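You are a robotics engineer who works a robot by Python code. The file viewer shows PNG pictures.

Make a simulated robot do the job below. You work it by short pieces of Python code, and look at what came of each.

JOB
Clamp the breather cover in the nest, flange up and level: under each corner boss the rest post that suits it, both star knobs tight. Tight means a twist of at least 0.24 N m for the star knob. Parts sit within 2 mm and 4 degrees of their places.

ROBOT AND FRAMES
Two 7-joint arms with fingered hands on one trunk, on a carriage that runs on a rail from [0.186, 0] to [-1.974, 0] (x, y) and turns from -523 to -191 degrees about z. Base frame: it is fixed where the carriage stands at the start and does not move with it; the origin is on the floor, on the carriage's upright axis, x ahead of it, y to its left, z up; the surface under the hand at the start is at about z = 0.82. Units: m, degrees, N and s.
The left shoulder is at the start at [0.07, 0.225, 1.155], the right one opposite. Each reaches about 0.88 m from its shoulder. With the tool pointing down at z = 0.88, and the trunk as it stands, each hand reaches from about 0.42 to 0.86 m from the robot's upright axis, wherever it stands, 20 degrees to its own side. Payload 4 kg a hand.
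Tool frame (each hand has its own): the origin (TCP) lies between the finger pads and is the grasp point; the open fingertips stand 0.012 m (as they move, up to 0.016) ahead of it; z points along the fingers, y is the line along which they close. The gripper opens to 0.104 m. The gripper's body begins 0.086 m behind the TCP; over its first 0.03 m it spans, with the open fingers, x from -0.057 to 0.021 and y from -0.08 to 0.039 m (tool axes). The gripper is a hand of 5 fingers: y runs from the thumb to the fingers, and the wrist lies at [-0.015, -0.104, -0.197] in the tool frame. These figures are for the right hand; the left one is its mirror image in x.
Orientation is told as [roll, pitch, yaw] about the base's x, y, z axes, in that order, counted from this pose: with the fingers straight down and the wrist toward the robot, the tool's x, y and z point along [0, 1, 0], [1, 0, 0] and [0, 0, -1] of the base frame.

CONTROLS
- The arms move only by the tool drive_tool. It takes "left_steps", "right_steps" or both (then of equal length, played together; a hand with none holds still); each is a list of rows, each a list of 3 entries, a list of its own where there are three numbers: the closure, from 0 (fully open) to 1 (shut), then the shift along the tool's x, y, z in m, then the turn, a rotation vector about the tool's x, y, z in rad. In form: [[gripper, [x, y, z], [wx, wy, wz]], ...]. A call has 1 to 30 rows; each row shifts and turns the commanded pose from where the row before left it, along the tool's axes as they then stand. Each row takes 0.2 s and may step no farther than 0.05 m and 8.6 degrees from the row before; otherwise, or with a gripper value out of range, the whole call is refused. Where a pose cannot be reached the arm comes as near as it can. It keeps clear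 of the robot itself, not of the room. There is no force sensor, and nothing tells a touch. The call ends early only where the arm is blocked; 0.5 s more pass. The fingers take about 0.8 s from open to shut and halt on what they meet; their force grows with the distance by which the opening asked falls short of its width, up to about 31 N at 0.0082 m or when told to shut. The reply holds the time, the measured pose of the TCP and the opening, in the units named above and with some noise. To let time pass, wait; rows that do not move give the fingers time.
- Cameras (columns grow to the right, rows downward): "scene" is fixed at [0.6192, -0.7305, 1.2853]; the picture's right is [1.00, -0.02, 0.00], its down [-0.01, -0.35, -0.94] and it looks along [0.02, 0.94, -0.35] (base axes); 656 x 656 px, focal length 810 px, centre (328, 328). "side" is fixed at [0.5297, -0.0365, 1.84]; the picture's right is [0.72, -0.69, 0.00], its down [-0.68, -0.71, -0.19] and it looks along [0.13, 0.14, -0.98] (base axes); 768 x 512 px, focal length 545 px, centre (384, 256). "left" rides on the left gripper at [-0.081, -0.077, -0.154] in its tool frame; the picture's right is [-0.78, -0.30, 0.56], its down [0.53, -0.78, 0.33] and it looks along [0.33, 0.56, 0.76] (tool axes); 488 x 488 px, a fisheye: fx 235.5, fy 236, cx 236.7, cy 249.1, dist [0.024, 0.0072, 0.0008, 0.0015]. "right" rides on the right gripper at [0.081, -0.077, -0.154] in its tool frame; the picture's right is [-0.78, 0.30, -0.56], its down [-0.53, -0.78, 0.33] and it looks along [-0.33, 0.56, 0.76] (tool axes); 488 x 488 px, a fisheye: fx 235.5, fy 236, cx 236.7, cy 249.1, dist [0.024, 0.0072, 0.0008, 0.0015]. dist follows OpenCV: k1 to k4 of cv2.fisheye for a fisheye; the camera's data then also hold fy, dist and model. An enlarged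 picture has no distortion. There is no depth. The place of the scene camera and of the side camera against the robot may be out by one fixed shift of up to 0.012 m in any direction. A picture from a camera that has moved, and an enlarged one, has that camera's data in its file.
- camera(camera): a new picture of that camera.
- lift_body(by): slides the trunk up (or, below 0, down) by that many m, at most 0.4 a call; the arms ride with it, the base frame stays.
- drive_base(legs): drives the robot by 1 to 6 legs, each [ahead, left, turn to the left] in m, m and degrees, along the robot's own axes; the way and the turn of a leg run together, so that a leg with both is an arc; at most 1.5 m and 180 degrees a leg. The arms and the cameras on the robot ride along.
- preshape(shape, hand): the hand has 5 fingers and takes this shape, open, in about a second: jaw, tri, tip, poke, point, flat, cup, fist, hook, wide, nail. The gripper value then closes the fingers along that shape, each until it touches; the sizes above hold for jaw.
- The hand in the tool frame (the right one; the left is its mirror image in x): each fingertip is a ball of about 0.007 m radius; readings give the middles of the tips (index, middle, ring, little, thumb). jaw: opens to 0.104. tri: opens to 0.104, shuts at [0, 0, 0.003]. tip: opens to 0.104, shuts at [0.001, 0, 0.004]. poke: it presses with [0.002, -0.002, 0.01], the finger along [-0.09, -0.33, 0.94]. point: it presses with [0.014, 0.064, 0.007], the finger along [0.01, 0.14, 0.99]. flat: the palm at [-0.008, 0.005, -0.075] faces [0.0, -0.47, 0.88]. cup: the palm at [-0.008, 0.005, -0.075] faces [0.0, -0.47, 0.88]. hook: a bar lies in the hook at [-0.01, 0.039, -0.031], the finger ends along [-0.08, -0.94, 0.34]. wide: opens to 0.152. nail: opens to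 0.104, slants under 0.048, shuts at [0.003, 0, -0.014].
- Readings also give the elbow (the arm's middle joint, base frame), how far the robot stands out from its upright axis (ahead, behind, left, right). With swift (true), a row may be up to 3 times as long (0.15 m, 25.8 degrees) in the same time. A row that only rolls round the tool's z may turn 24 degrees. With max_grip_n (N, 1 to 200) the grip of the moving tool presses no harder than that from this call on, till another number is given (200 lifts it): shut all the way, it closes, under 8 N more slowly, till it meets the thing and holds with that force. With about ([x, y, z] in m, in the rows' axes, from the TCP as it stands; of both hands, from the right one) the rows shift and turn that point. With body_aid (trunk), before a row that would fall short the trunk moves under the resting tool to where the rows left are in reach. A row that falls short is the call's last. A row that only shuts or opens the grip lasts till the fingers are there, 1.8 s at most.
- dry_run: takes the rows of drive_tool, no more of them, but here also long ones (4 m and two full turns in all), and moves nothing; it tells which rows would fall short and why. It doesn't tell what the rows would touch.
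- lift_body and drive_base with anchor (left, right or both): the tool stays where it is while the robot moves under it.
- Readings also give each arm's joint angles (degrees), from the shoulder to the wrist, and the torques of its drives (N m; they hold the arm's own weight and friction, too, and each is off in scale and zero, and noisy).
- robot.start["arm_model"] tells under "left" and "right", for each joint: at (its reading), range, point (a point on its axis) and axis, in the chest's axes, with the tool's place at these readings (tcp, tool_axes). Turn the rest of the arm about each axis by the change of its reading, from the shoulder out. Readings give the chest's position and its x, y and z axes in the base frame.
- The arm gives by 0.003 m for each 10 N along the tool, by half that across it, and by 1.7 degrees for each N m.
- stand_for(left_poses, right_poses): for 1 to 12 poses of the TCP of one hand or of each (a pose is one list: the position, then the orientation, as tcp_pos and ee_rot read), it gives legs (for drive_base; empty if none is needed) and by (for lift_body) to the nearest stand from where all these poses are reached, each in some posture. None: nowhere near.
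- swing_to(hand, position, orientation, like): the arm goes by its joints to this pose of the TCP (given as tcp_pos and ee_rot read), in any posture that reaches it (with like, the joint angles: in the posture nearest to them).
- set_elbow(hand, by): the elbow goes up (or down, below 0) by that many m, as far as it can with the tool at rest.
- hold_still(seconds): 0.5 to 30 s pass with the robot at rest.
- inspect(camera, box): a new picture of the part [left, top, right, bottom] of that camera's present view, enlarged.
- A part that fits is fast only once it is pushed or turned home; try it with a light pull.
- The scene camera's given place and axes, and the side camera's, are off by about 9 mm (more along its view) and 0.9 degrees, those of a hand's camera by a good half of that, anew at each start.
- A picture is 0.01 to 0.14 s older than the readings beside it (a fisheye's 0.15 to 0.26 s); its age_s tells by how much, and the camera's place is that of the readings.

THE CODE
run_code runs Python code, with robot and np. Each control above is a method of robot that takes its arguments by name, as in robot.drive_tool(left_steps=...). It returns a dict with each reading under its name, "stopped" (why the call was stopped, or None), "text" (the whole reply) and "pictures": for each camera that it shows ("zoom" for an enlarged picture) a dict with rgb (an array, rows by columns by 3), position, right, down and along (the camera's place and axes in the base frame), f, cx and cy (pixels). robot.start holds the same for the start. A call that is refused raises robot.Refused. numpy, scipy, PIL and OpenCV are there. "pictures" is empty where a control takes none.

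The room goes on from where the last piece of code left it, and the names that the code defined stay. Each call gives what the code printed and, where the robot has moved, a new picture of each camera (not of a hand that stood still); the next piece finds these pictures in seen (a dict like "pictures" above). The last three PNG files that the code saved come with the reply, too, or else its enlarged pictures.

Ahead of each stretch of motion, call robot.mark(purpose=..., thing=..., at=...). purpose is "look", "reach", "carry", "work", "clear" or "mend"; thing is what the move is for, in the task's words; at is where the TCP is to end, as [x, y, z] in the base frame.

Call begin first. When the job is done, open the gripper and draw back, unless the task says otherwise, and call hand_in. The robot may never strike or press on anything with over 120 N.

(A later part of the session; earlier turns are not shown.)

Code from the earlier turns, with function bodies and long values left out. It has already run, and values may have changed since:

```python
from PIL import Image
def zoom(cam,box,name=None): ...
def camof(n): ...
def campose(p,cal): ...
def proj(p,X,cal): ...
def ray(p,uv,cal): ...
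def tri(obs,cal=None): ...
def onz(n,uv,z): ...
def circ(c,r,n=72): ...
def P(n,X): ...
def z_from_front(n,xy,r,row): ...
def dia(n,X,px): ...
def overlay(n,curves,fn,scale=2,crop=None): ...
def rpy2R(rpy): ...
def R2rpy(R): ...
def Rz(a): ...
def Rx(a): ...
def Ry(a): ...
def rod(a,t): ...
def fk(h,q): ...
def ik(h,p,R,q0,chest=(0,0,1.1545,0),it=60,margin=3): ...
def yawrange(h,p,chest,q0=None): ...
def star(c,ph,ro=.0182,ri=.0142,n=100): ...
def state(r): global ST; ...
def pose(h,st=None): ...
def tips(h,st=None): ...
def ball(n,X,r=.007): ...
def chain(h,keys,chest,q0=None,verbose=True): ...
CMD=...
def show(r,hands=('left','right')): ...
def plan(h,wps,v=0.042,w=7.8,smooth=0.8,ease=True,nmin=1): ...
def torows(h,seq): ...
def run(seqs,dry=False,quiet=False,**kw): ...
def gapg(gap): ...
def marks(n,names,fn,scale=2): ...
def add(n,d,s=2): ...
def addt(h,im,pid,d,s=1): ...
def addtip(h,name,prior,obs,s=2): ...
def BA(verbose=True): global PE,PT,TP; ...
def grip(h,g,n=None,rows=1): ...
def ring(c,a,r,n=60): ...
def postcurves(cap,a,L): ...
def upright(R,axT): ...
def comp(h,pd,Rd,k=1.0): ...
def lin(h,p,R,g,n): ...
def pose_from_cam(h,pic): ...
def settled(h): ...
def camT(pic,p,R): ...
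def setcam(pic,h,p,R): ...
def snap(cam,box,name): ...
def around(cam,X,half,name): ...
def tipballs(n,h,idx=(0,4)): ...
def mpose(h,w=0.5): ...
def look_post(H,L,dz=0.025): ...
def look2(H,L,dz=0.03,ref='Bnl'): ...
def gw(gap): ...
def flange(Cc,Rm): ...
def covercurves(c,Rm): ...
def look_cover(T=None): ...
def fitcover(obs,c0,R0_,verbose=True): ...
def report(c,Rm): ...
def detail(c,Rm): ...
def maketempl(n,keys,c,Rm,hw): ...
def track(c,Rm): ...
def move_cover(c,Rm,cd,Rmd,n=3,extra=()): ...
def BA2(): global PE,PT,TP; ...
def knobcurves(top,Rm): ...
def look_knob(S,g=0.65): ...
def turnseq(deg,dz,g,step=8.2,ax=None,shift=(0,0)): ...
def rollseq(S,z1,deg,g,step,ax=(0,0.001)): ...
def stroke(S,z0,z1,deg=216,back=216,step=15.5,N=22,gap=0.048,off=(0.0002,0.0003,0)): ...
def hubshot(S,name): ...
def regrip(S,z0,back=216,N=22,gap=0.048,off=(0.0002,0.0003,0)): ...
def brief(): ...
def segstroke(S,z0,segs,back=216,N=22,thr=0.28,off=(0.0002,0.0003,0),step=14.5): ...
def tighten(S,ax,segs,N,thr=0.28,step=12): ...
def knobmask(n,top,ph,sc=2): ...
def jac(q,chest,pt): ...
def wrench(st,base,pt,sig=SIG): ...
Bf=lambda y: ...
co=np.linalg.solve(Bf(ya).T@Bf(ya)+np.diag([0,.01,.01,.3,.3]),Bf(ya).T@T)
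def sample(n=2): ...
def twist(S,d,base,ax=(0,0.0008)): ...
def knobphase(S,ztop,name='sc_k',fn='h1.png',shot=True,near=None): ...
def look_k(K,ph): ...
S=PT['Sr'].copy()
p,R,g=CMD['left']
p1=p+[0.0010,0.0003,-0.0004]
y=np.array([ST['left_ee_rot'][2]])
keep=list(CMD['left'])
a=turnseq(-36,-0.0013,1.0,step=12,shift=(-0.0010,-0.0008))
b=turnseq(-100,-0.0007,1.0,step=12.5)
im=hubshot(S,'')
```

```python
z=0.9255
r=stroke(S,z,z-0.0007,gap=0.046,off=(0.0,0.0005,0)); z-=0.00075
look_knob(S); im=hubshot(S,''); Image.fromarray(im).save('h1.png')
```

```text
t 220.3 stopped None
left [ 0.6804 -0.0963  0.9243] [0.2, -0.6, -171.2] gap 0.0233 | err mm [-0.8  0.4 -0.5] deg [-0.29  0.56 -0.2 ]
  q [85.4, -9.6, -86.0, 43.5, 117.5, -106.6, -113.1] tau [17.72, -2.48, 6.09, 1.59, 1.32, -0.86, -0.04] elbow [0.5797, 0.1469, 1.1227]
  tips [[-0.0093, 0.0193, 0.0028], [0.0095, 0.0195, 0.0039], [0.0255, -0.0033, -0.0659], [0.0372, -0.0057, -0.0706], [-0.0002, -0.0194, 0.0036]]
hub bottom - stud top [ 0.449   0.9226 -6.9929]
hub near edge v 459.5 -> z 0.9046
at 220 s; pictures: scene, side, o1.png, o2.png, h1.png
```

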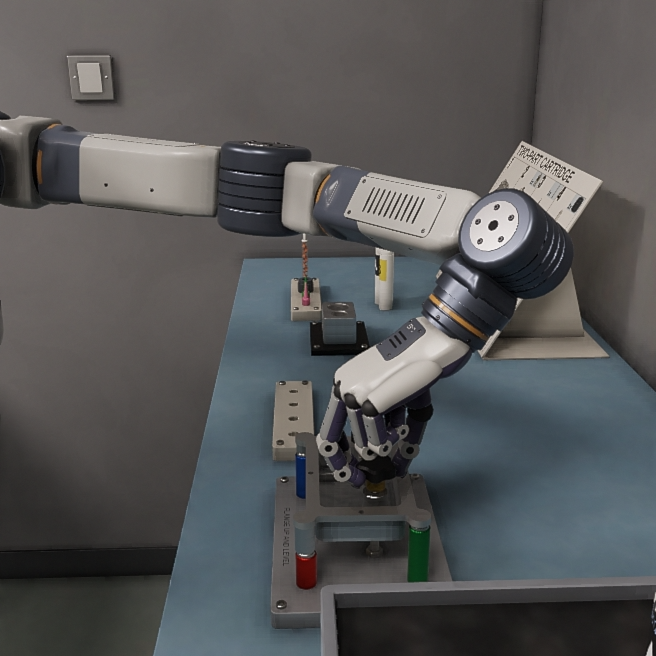

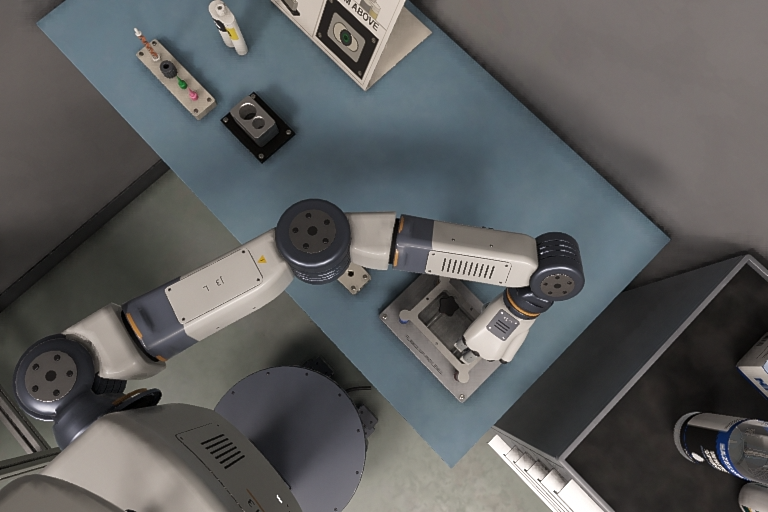

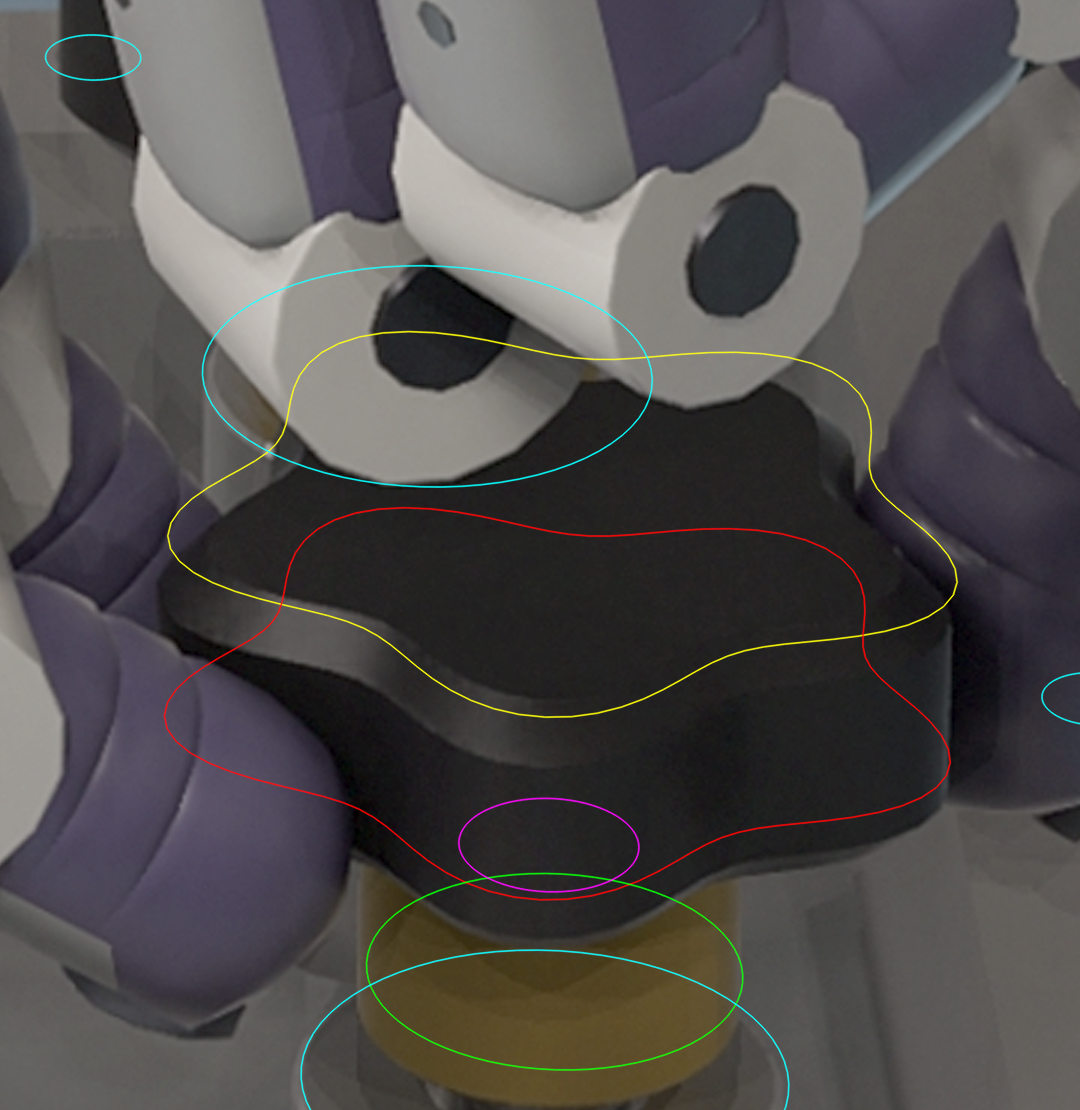

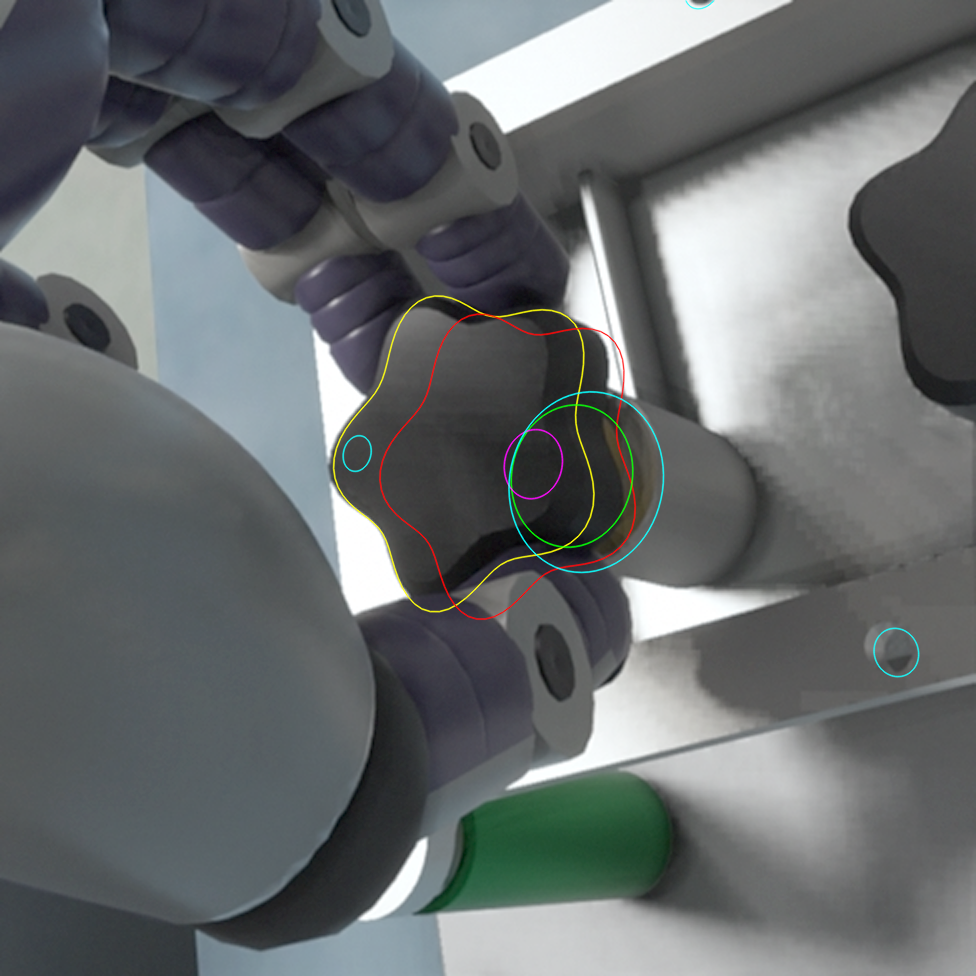

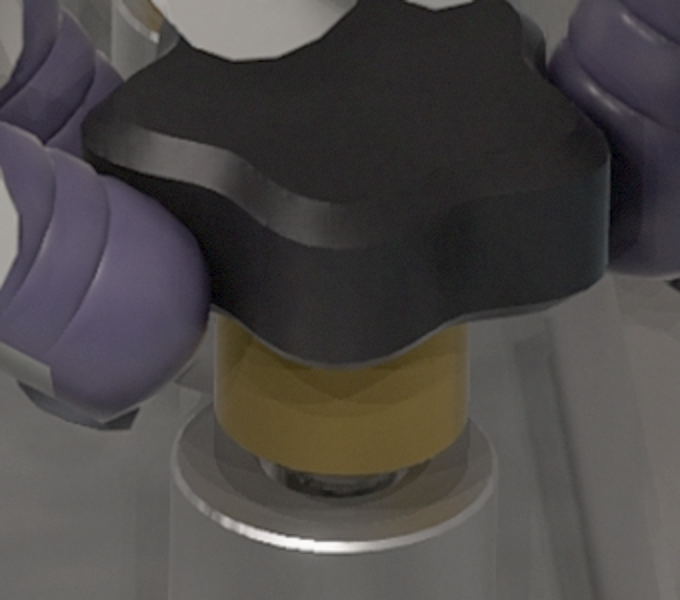

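```python
z+=0.0006
for k in range(3):
    r=stroke(S,z,z-0.0007,gap=0.046,off=(0.0,0.0007,0)); z-=0.00075
    im=hubshot(S,'')
    e=(pose('left')[0]-CMD['left'][0])
    if np.linalg.norm(e[:2])>0.0035 or not 0.019<ST['left_finger_gap']<0.0255 or r['stopped']: print('check'); break
Image.fromarray(im).save('h1.png'); look_knob(S)
```

```text
t 228.1 stopped None
left [ 0.6813 -0.0969  0.9272] [0.1, -0.4, -171.1] gap 0.0217 | err mm [ 0.1 -0.4  2.6] deg [-0.16  0.38 -0.1 ]
  q [85.3, -9.3, -85.0, 44.2, 116.8, -106.9, -112.4] tau [17.92, -1.47, 5.75, 1.58, 0.94, -0.7, 0.05] elbow [0.5758, 0.1473, 1.1214]
  tips [[-0.0092, 0.0187, 0.0041], [0.0077, 0.0187, 0.0038], [0.0244, -0.0038, -0.0652], [0.0372, -0.0057, -0.0706], [-0.0006, -0.0193, 0.0031]]
hub near edge v 464.5 -> z 0.9039
t 235.9 stopped None
left [ 0.682  -0.097   0.9259] [0.0, -0.5, -171.4] gap 0.0227 | err mm [ 0.8 -0.5  2. ] deg [-0.08  0.49 -0.4 ]
  q [85.8, -9.5, -86.6, 43.7, 118.1, -106.6, -113.2] tau [17.15, 0.36, 4.3, 0.34, 0.21, -1.3, 0.05] elbow [0.5776, 0.1495, 1.1236]
  tips [[-0.0092, 0.0187, 0.0041], [0.0087, 0.0192, 0.0041], [0.026, -0.0042, -0.0658], [0.0372, -0.0045, -0.0691], [0.0017, -0.0199, 0.0033]]
hub near edge v 469.5 -> z 0.9031
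t 244.0 stopped None
left [ 0.6804 -0.0956  0.927 ] [0.1, -0.3, -171.3] gap 0.0233 | err mm [-0.8  0.9  3.9] deg [-0.14  0.28 -0.3 ]
  q [85.8, -9.6, -86.2, 43.6, 117.9, -106.6, -113.0] tau [18.24, -0.67, 5.37, 0.75, 0.58, -0.81, 0.08] elbow [0.5784, 0.1518, 1.1233]
  tips [[-0.0086, 0.0193, 0.004], [0.0088, 0.0191, 0.003], [0.0253, -0.004, -0.0649], [0.0372, -0.0045, -0.0691], [0.0005, -0.0192, 0.0027]]
hub near edge v 473.5 -> z 0.9025
hub bottom - stud top [ 0.5391  1.6685 -4.2918]
at 244 s; pictures: scene, side, h1.png, o1.png, o2.png
```

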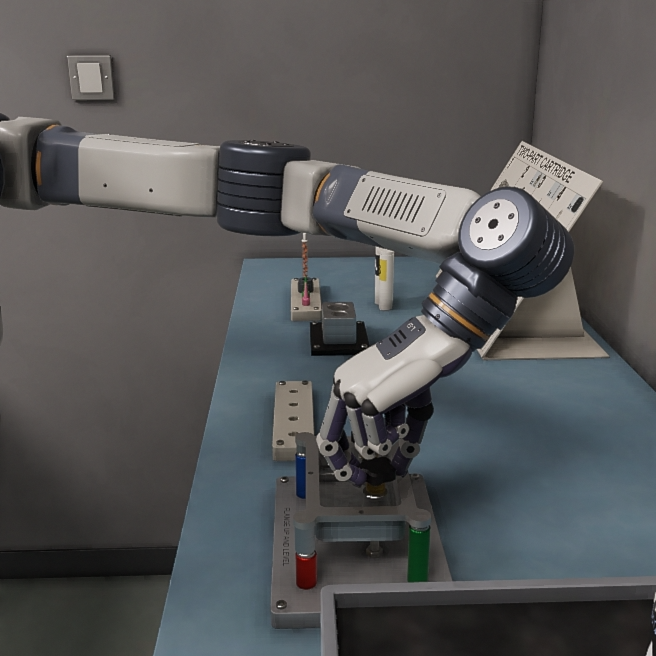

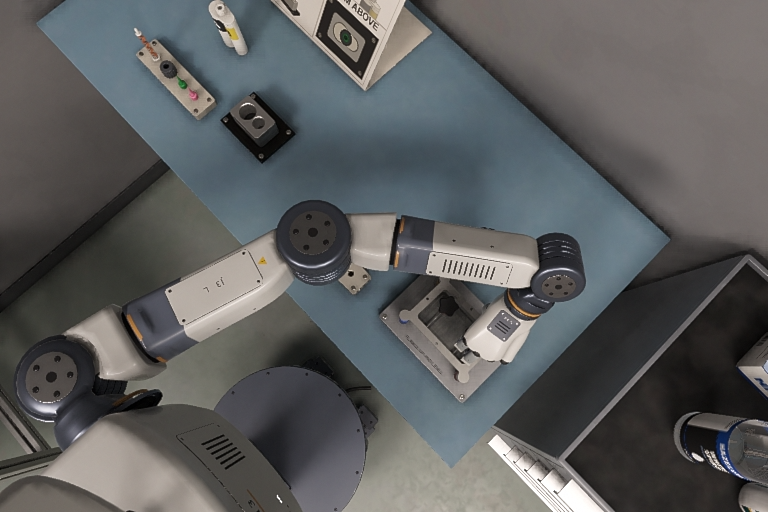

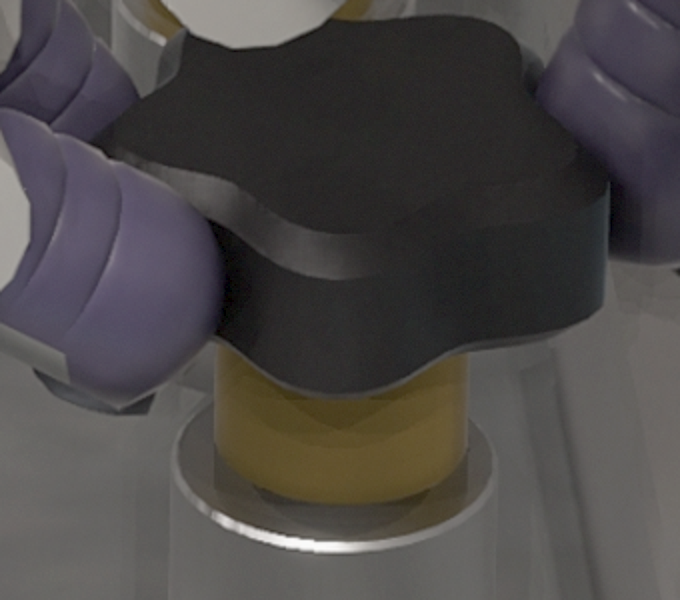

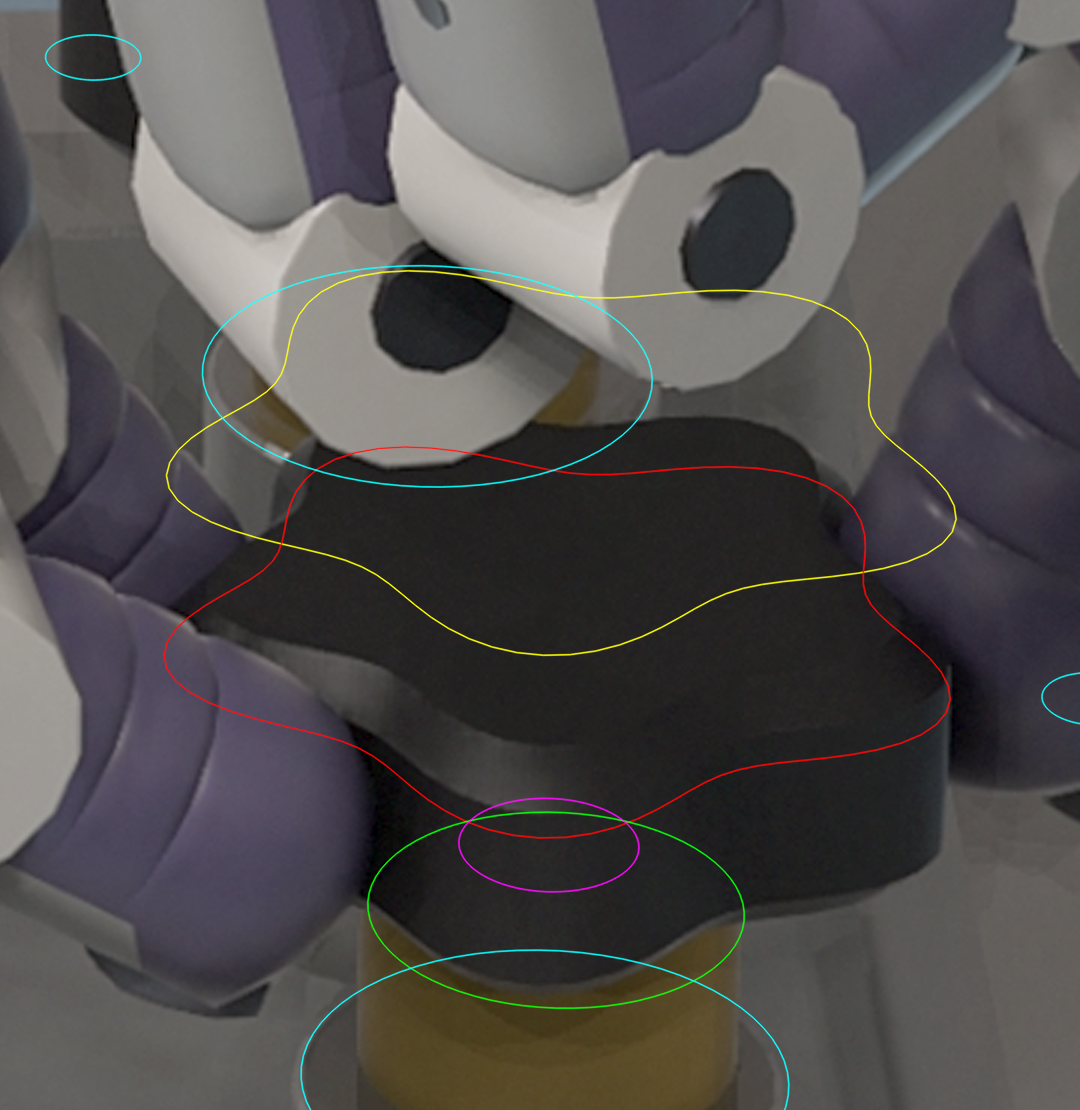

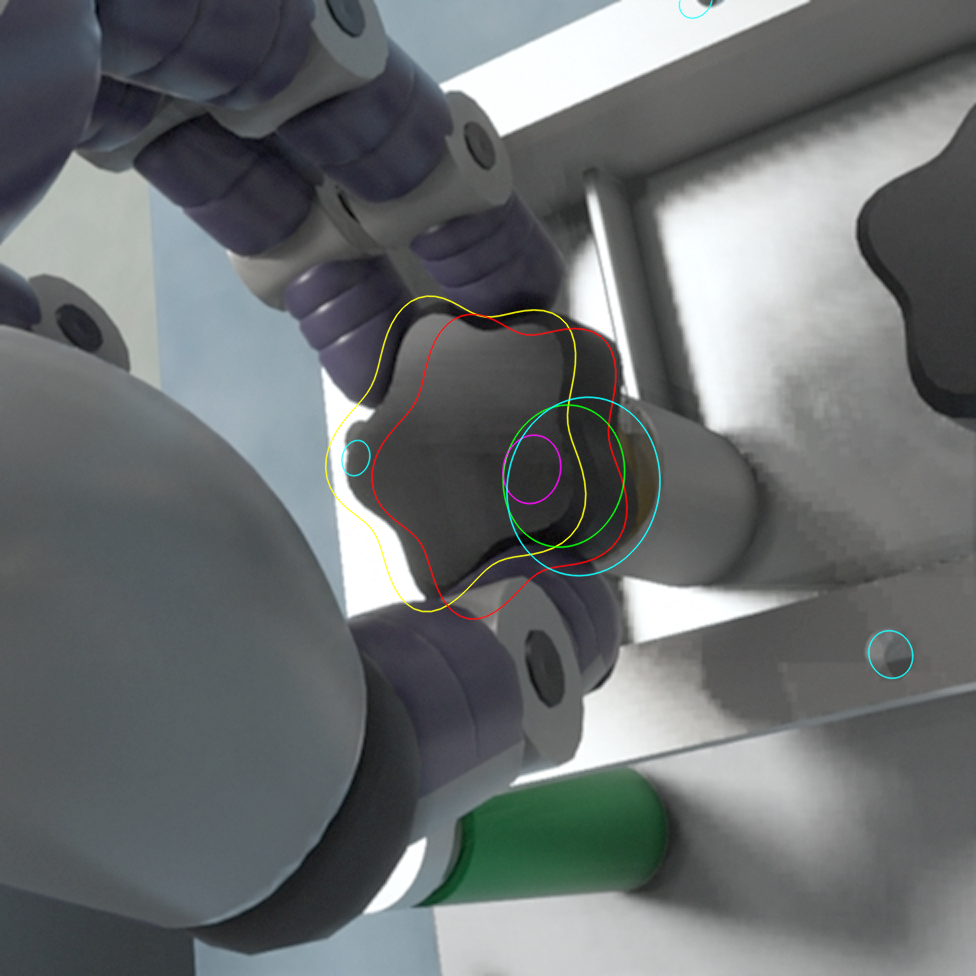

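```python
CMD['left'][0]=CMD['left'][0]+np.array([0,0.0002,0.0025])   # follow the readings
z=0.9215
r=stroke(S,z,z-0.0007,gap=0.046,off=(0.0,0.0007,0)); z-=0.00075
im=hubshot(S,''); Image.fromarray(im).save('h1.png')
```

```text
t 251.8 stopped None
left [ 0.6807 -0.0961  0.9231] [0.7, -0.4, -171.2] gap 0.0217 | err mm [-0.5  0.4  2.3] deg [-0.75  0.29 -0.2 ]
  q [85.4, -9.1, -86.2, 44.4, 117.8, -105.8, -113.1] tau [16.38, -0.02, 4.16, 0.98, 0.44, -1.88, 0.09] elbow [0.5806, 0.1519, 1.1245]
  tips [[-0.0084, 0.0188, 0.0039], [0.01, 0.0187, 0.0033], [0.0253, -0.004, -0.0649], [0.0372, -0.0045, -0.0691], [0.0005, -0.0192, 0.0027]]
hub near edge v 478.5 -> z 0.9017
at 252 s; pictures: scene, left, side, h1.png
```

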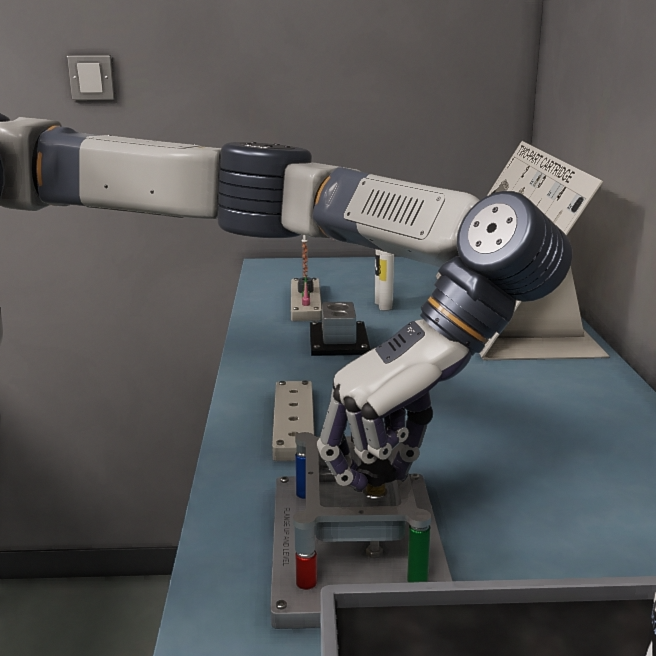

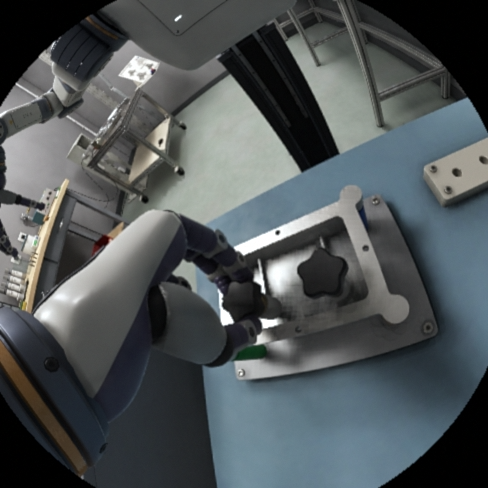

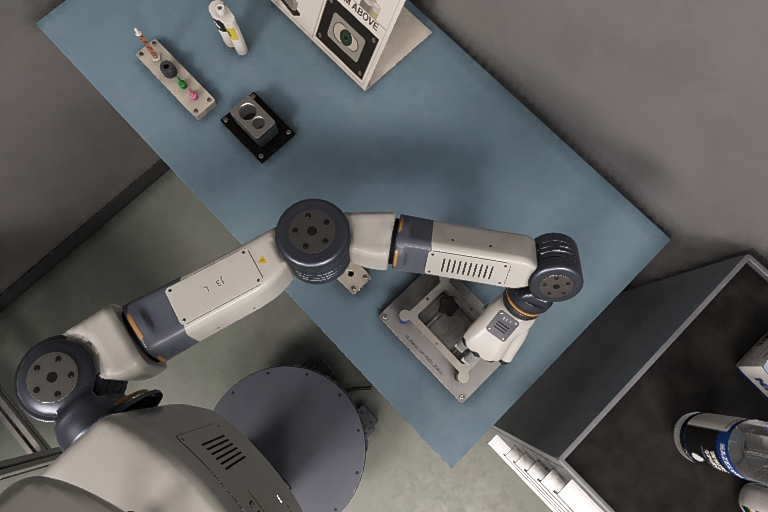

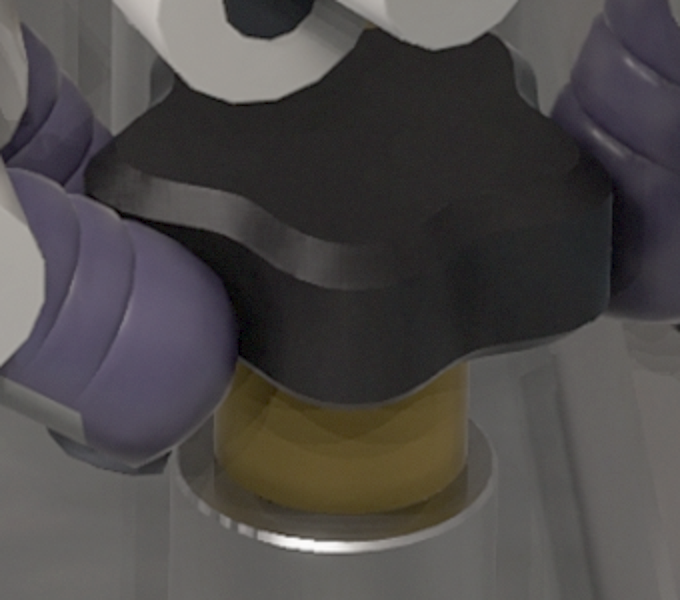

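```python
def loadcheck():
    t7,lag=brief(); y=np.array([ST['left_ee_rot'][2]]); w,sd=wrench(ST,(Bf(y)@co)[0],np.r_[S[:2],0.92]); e=(pose('left')[0]-CMD['left'][0])
    print('    wrench',w.round(2))
    return w[5]<-0.2 or t7<-0.13 or np.linalg.norm(e[:2])>0.0035 or not 0.019<ST['left_finger_gap']<0.0245
def segstroke(S,z0,segs,back=216,N=22,off=(0.0,0.0007,0),step=14.5,gap=0.046):
    pre=regrip(S,z0,back,N,gap=gap,off=off) if back else []; zz=z0; done=0
    for d in segs:
        keep=list(CMD['left'])
        if pre: CMD['left']=list(pre[-1])
        zz-=0.00125*d/360; st=rollseq(S+np.array(off),zz,-d,1.0,step); CMD['left']=keep
        run({'left':pre+st},quiet=True,max_grip_n=N); pre=[]; done+=d
        if loadcheck(): print('load at',done); break
    return zz
z=segstroke(S,0.9200,[132,28,28,28],back=218,N=28)
im=hubshot(S,''); Image.fromarray(im).save('h1.png')
```

```text
yaw -85.5 lag [-0.48 -0.24 -0.5 ] err [0.9 0.3 2. ] gap 0.0211 tau [14.71, 1.22, 7.24, 0.9, 0.38, -0.67, -0.09] tips [[-0.0088, 0.0191], [0.0083, 0.0175], [-0.0003, -0.0187]]
    wrench [-0.89  6.14  0.11 -0.   -0.02 -0.12]
yaw -113.2 lag [-0.47 -0.34 -0.2 ] err [ 0.6 -0.1  2. ] gap 0.0211 tau [15.51, 0.93, 6.4, 0.97, 0.39, -1.13, -0.02] tips [[-0.0088, 0.0191], [0.0083, 0.0175], [-0.0003, -0.0187]]
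    wrench [-0.49  4.71 -1.54  0.01 -0.03 -0.11]
yaw -141.3 lag [-0.53 -0.3  -0.3 ] err [ 0.1 -1.5  1.9] gap 0.0211 tau [16.01, 0.17, 5.98, 1.18, 0.52, -1.27, 0.06] tips [[-0.0088, 0.0191], [0.0083, 0.0175], [-0.0003, -0.0187]]
    wrench [-1.68  2.03 -1.99  0.02 -0.03 -0.08]
yaw -169.3 lag [-0.35  0.24 -0.3 ] err [-0.4 -1.   1.9] gap 0.021 tau [16.81, 0.37, 4.41, 0.43, 0.11, -1.18, 0.03] tips [[-0.0088, 0.0179], [0.0091, 0.0181], [0.0002, -0.0202]]
    wrench [-1.5   0.63 -2.52  0.07 -0.05 -0.06]
hub near edge v 482.5 -> z 0.9011
at 261 s; pictures: scene, side, h1.png
```

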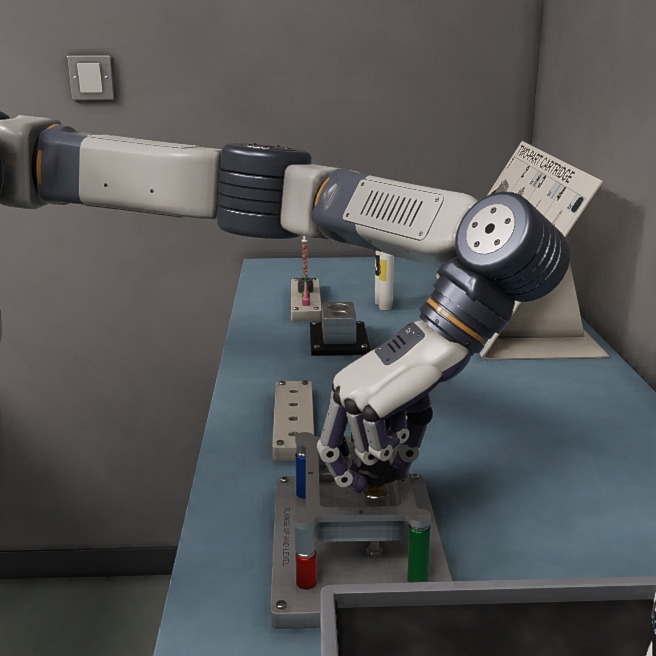

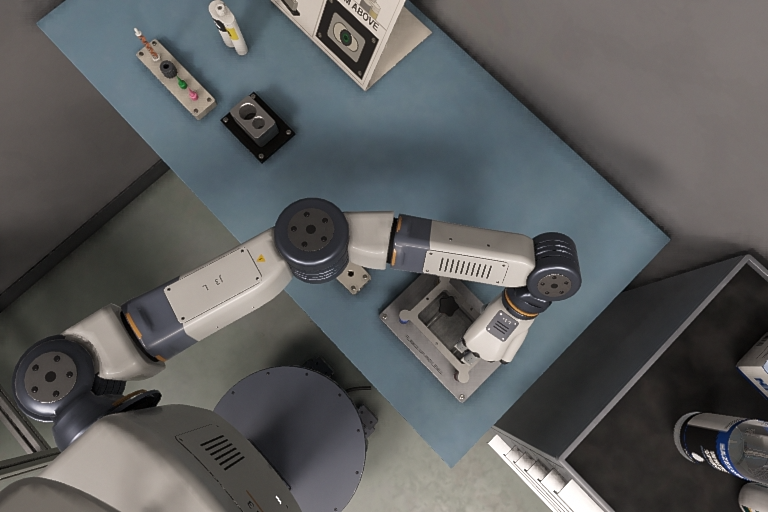

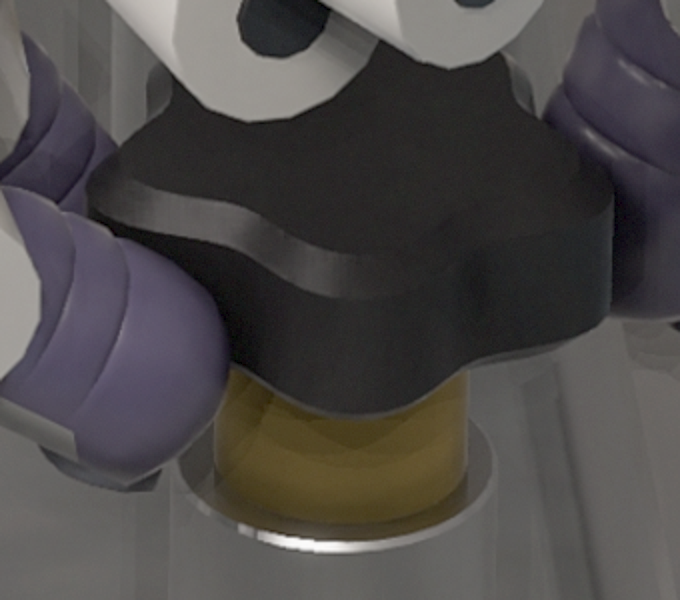

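```python
z=segstroke(S,0.9200,[24,14,14,14,14,14,14,14,14],back=216,N=31)
knobphase(S,0.9257); look_knob(S)
```

```text
yaw 22.9 lag [ 0.28  0.12 -0.1 ] err [-0.7  1.6  1.3] gap 0.0191 tau [15.24, -1.68, 8.39, 0.87, -0.68, 0.72, -0.04] tips [[-0.0101, 0.0189], [0.009, 0.0157], [0.0004, -0.0201]]
    wrench [-1.94 -2.21  2.42  0.   -0.04 -0.11]
yaw 9.0 lag [ 0.23 -0.17  0.  ] err [-0.1  1.5  1.4] gap 0.0184 tau [14.8, -2.82, 9.24, 1.37, -0.68, 1.53, 0.03] tips [[-0.0101, 0.0189], [0.009, 0.0157], [0.0001, -0.0198]]
    wrench [-2.73 -3.93  2.41  0.01 -0.03 -0.11]
load at 38
phase 19.5
hub bottom - stud top [-1.4383  2.1629 -9.991 ]
at 267 s; pictures: scene, left, side, h1.png, o1.png, o2.png
```

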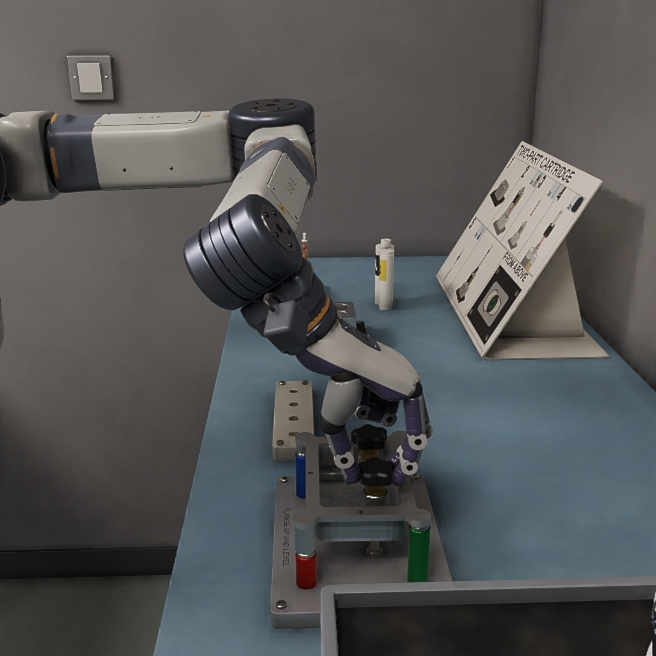

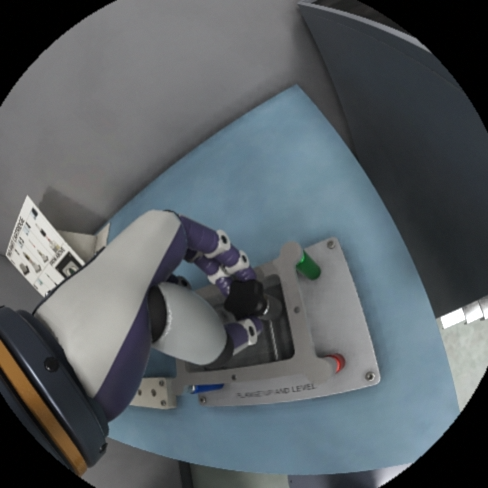

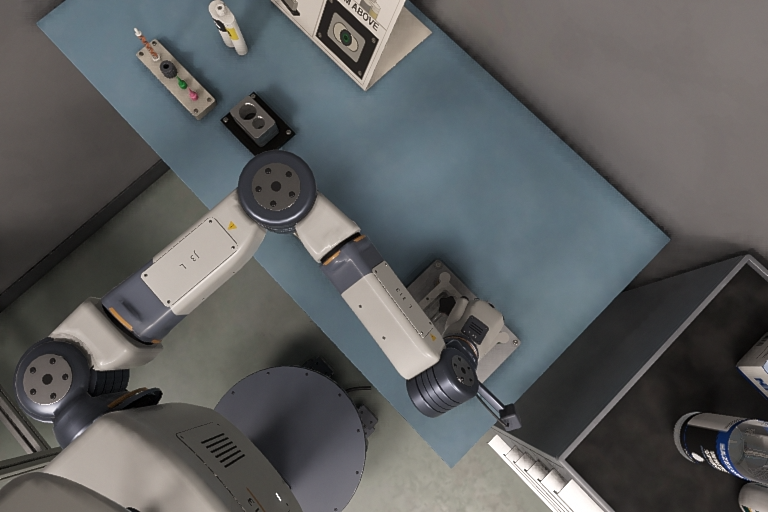

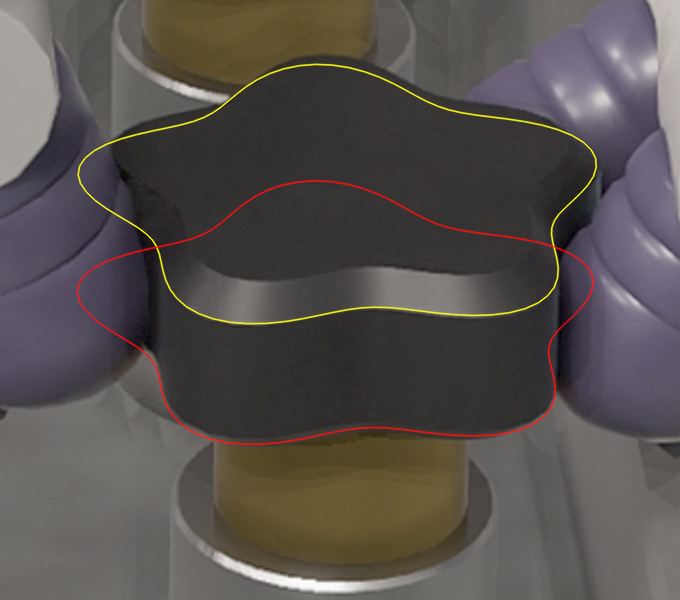

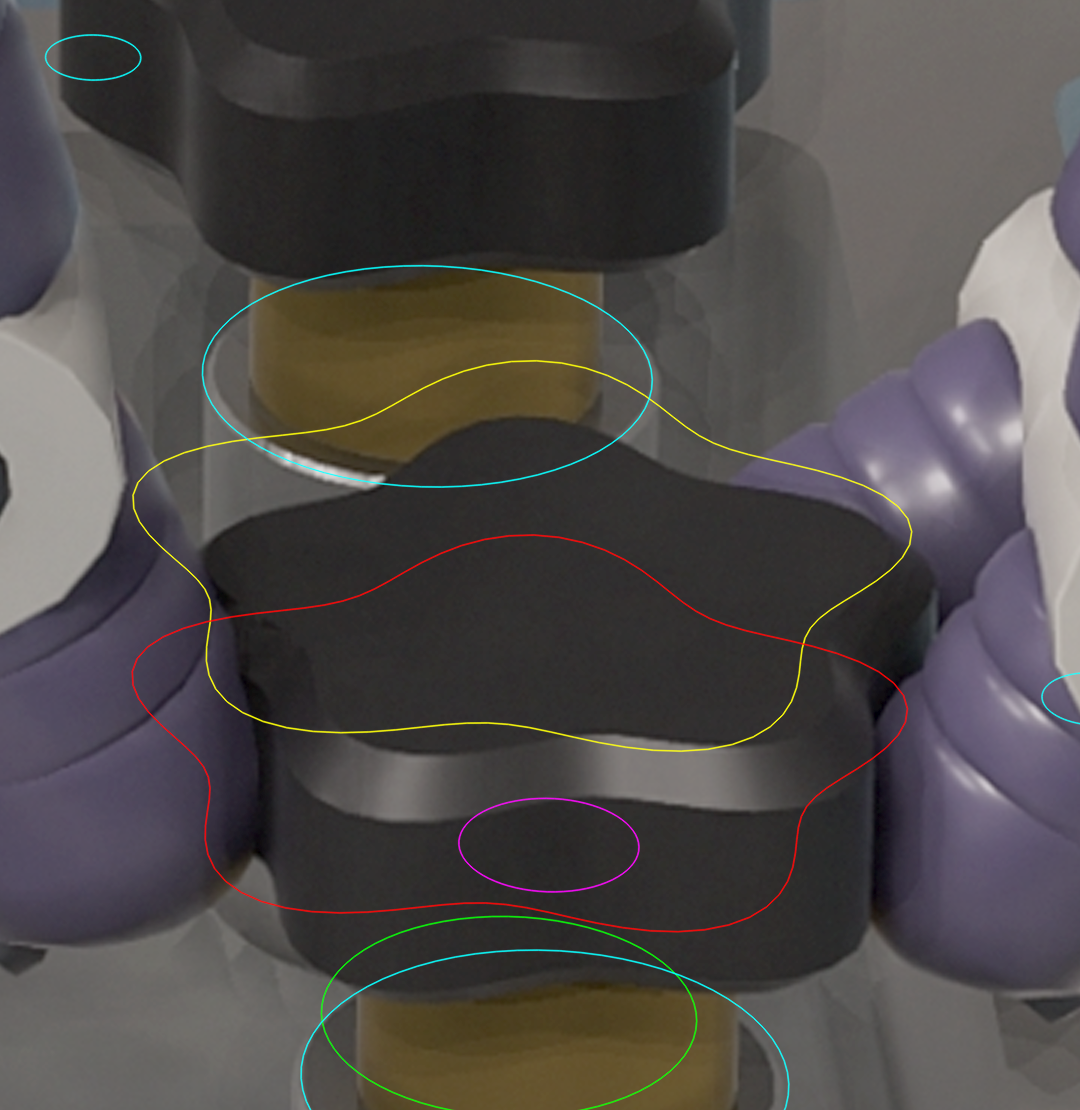

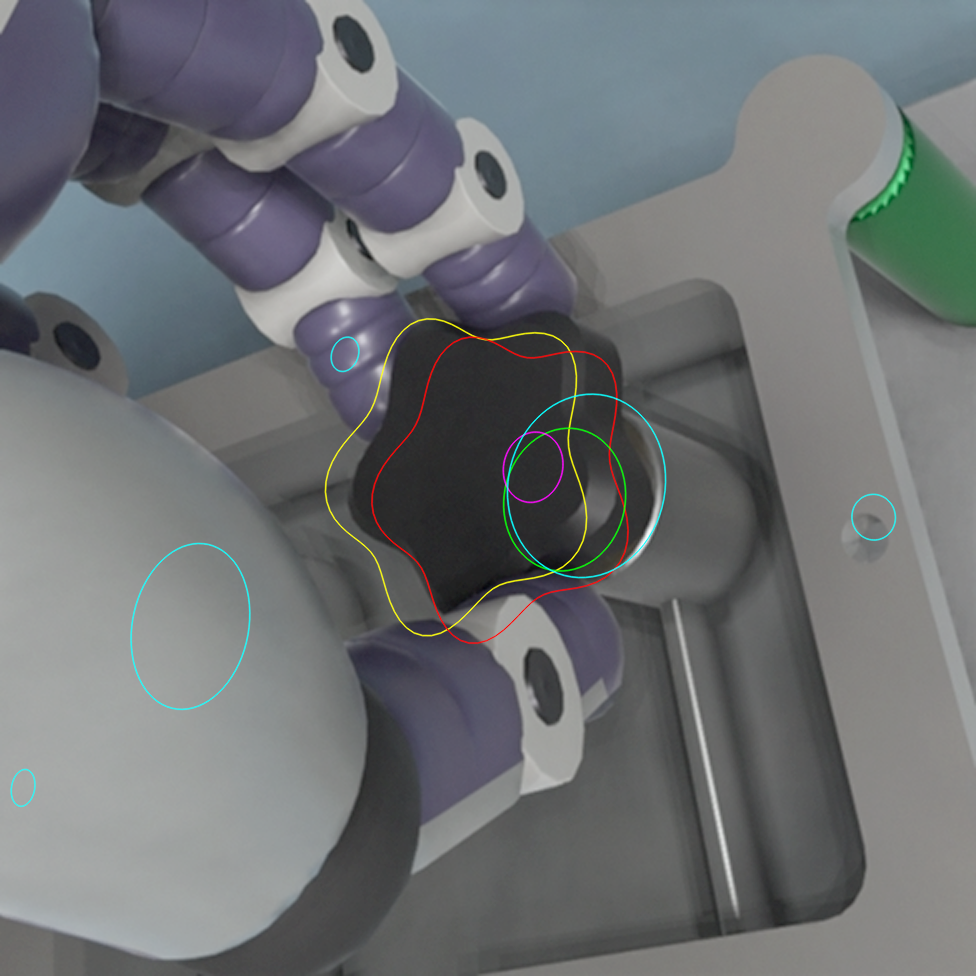

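```python
def twist2(S,d,sx=0.0,zt=0.9257):
    p,R,g=CMD['left']; ax=(0,0.001); c=p+R@np.r_[ax,0]+R@np.array([sx,0,0])
    run({'left':rollseq(c,p[2],-d,1.0,5.1,ax=ax)},quiet=True); brief()
    y=np.array([ST['left_ee_rot'][2]]); w,sd=wrench(ST,(Bf(y)@co)[0],np.r_[S[:2],0.92])
    p,R=pose('left'); ph=knobphase(S,zt); print('   wrench',w.round(2),'knob axis in tool',(R.T@(S-p)*1000)[:2].round(1),'knob lag',((ph-y[0]+36)%72-36).round(1))
    return w,ph
w,ph=twist2(S,10,-0.0015)
```

```text
yaw -1.2 lag [-0.01 -0.3  -0.2 ] err [0.4 5.1 3.3] gap 0.0184 tau [13.97, -3.5, 9.42, 1.57, -0.58, 2.01, 0.04] tips [[-0.0101, 0.0189], [0.009, 0.0157], [-0.0006, -0.0196]]
phase 9.5
   wrench [-2.68 -5.03  1.14  0.01 -0.03 -0.16] knob axis in tool [-4.3  0.4] knob lag 10.7
at 268 s; pictures: scene, left, side, h1.png
```

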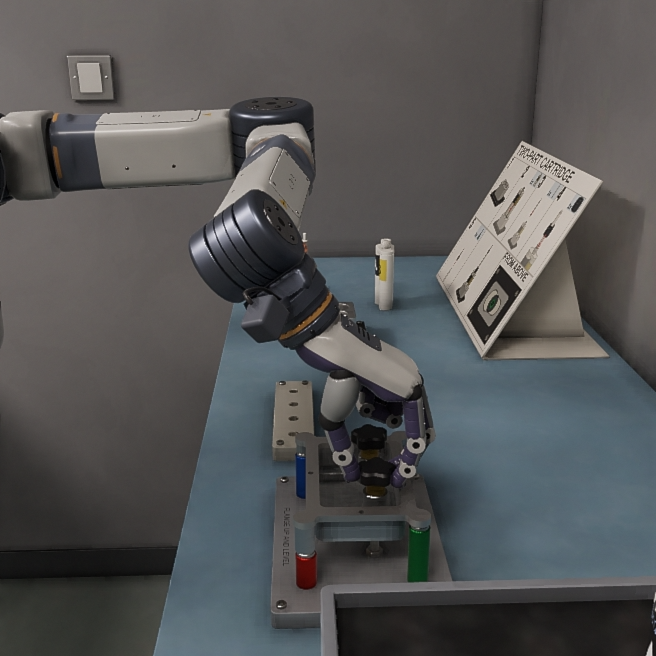

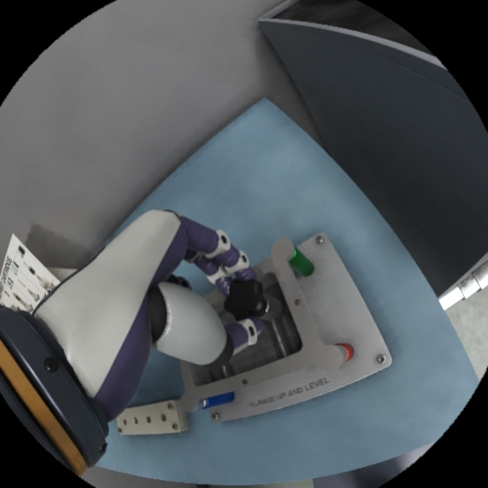

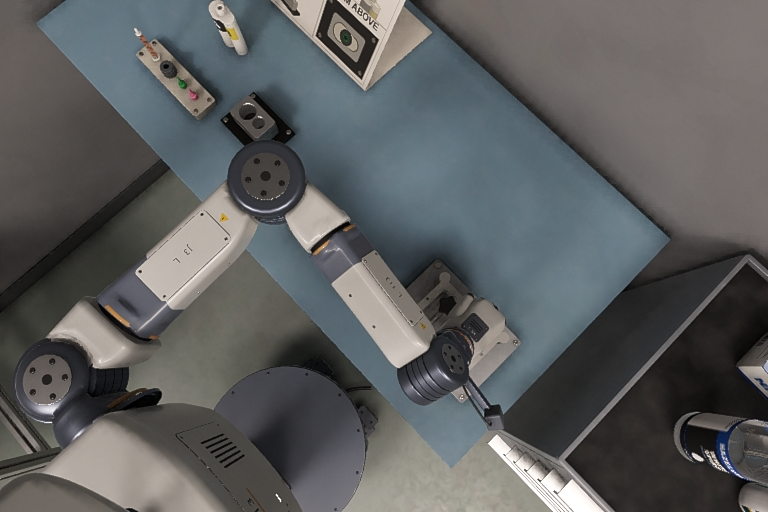

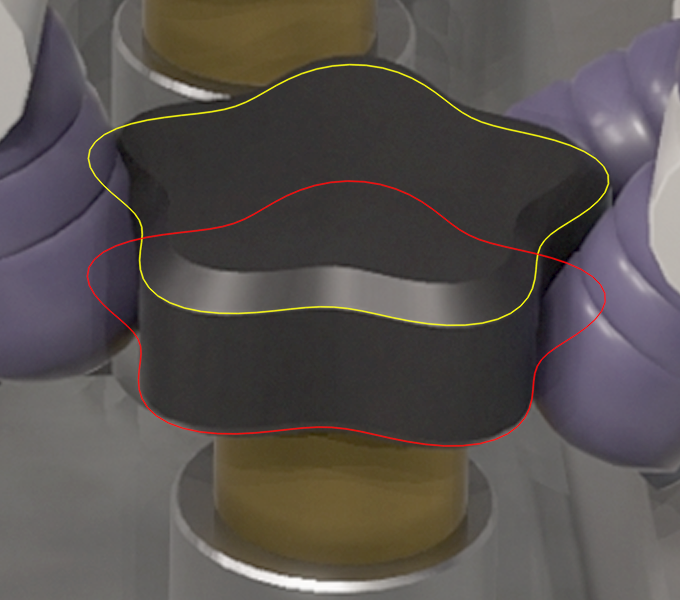

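```python
for k in range(4):
    ph0=ph; w,ph=twist2(S,10,0.0)
    adv=(ph0-ph+36)%72-36; p,R=pose('left'); off=(R.T@(S-p))[0]
    if adv<7 or off<-0.0055 or w[5]<-0.42 or ST['left_finger_gap']<0.017: print('stop',adv,off); break
around('left',S+[0,0,.01],65,'l_t'); t=np.r_[S[:2],0.9257]
overlay('l_t',[(star(t+[0,0,-.002],ph,.018,.014),(255,255,0))],'o2.png',scale=2)
```

```text
yaw -11.2 lag [ 0.47 -0.19 -0.2 ] err [1.3 3.9 1. ] gap 0.0183 tau [14.13, -3.5, 9.69, 1.92, -0.34, 2.21, 0.04] tips [[-0.0101, 0.0189], [0.009, 0.0157], [-0.0014, -0.02]]
phase 0.0
   wrench [-3.55 -4.39  1.89  0.01 -0.02 -0.17] knob axis in tool [-3.5  0.1] knob lag 11.2
yaw -20.7 lag [ 0.15 -0.16  0.3 ] err [3.8 3.6 2. ] gap 0.018 tau [14.08, -4.72, 10.29, 2.45, -0.15, 2.91, 0.09] tips [[-0.0105, 0.0175], [0.0073, 0.016], [-0.0014, -0.02]]
phase 62.5
   wrench [-3.88 -6.57  1.92  0.01 -0.01 -0.26] knob axis in tool [-4.1 -1.8] knob lag 11.2
yaw -30.8 lag [ 0.24 -0.38  0.2 ] err [ 2.3  3.7 -0.3] gap 0.018 tau [13.87, -3.74, 9.43, 2.1, 0.02, 2.19, -0.04] tips [[-0.0105, 0.0175], [0.0083, 0.0165], [-0.0014, -0.02]]
phase 53.75
   wrench [-3.14 -3.77  1.11  0.02 -0.02 -0.3 ] knob axis in tool [-3.9  0.3] knob lag 12.5
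yaw -40.6 lag [ 0.16 -0.27  0.4 ] err [ 2.7  3.3 -0.3] gap 0.0181 tau [13.96, -4.06, 8.95, 2.95, 0.56, 2.42, -0.06] tips [[-0.0105, 0.0175], [0.0083, 0.0165], [-0.0014, -0.02]]
phase 45.25
   wrench [-4.58 -3.36  1.12  0.01 -0.01 -0.37] knob axis in tool [-3.9  0.4] knob lag 13.8
at 271 s; pictures: scene, left, side, h1.png, o2.png
```

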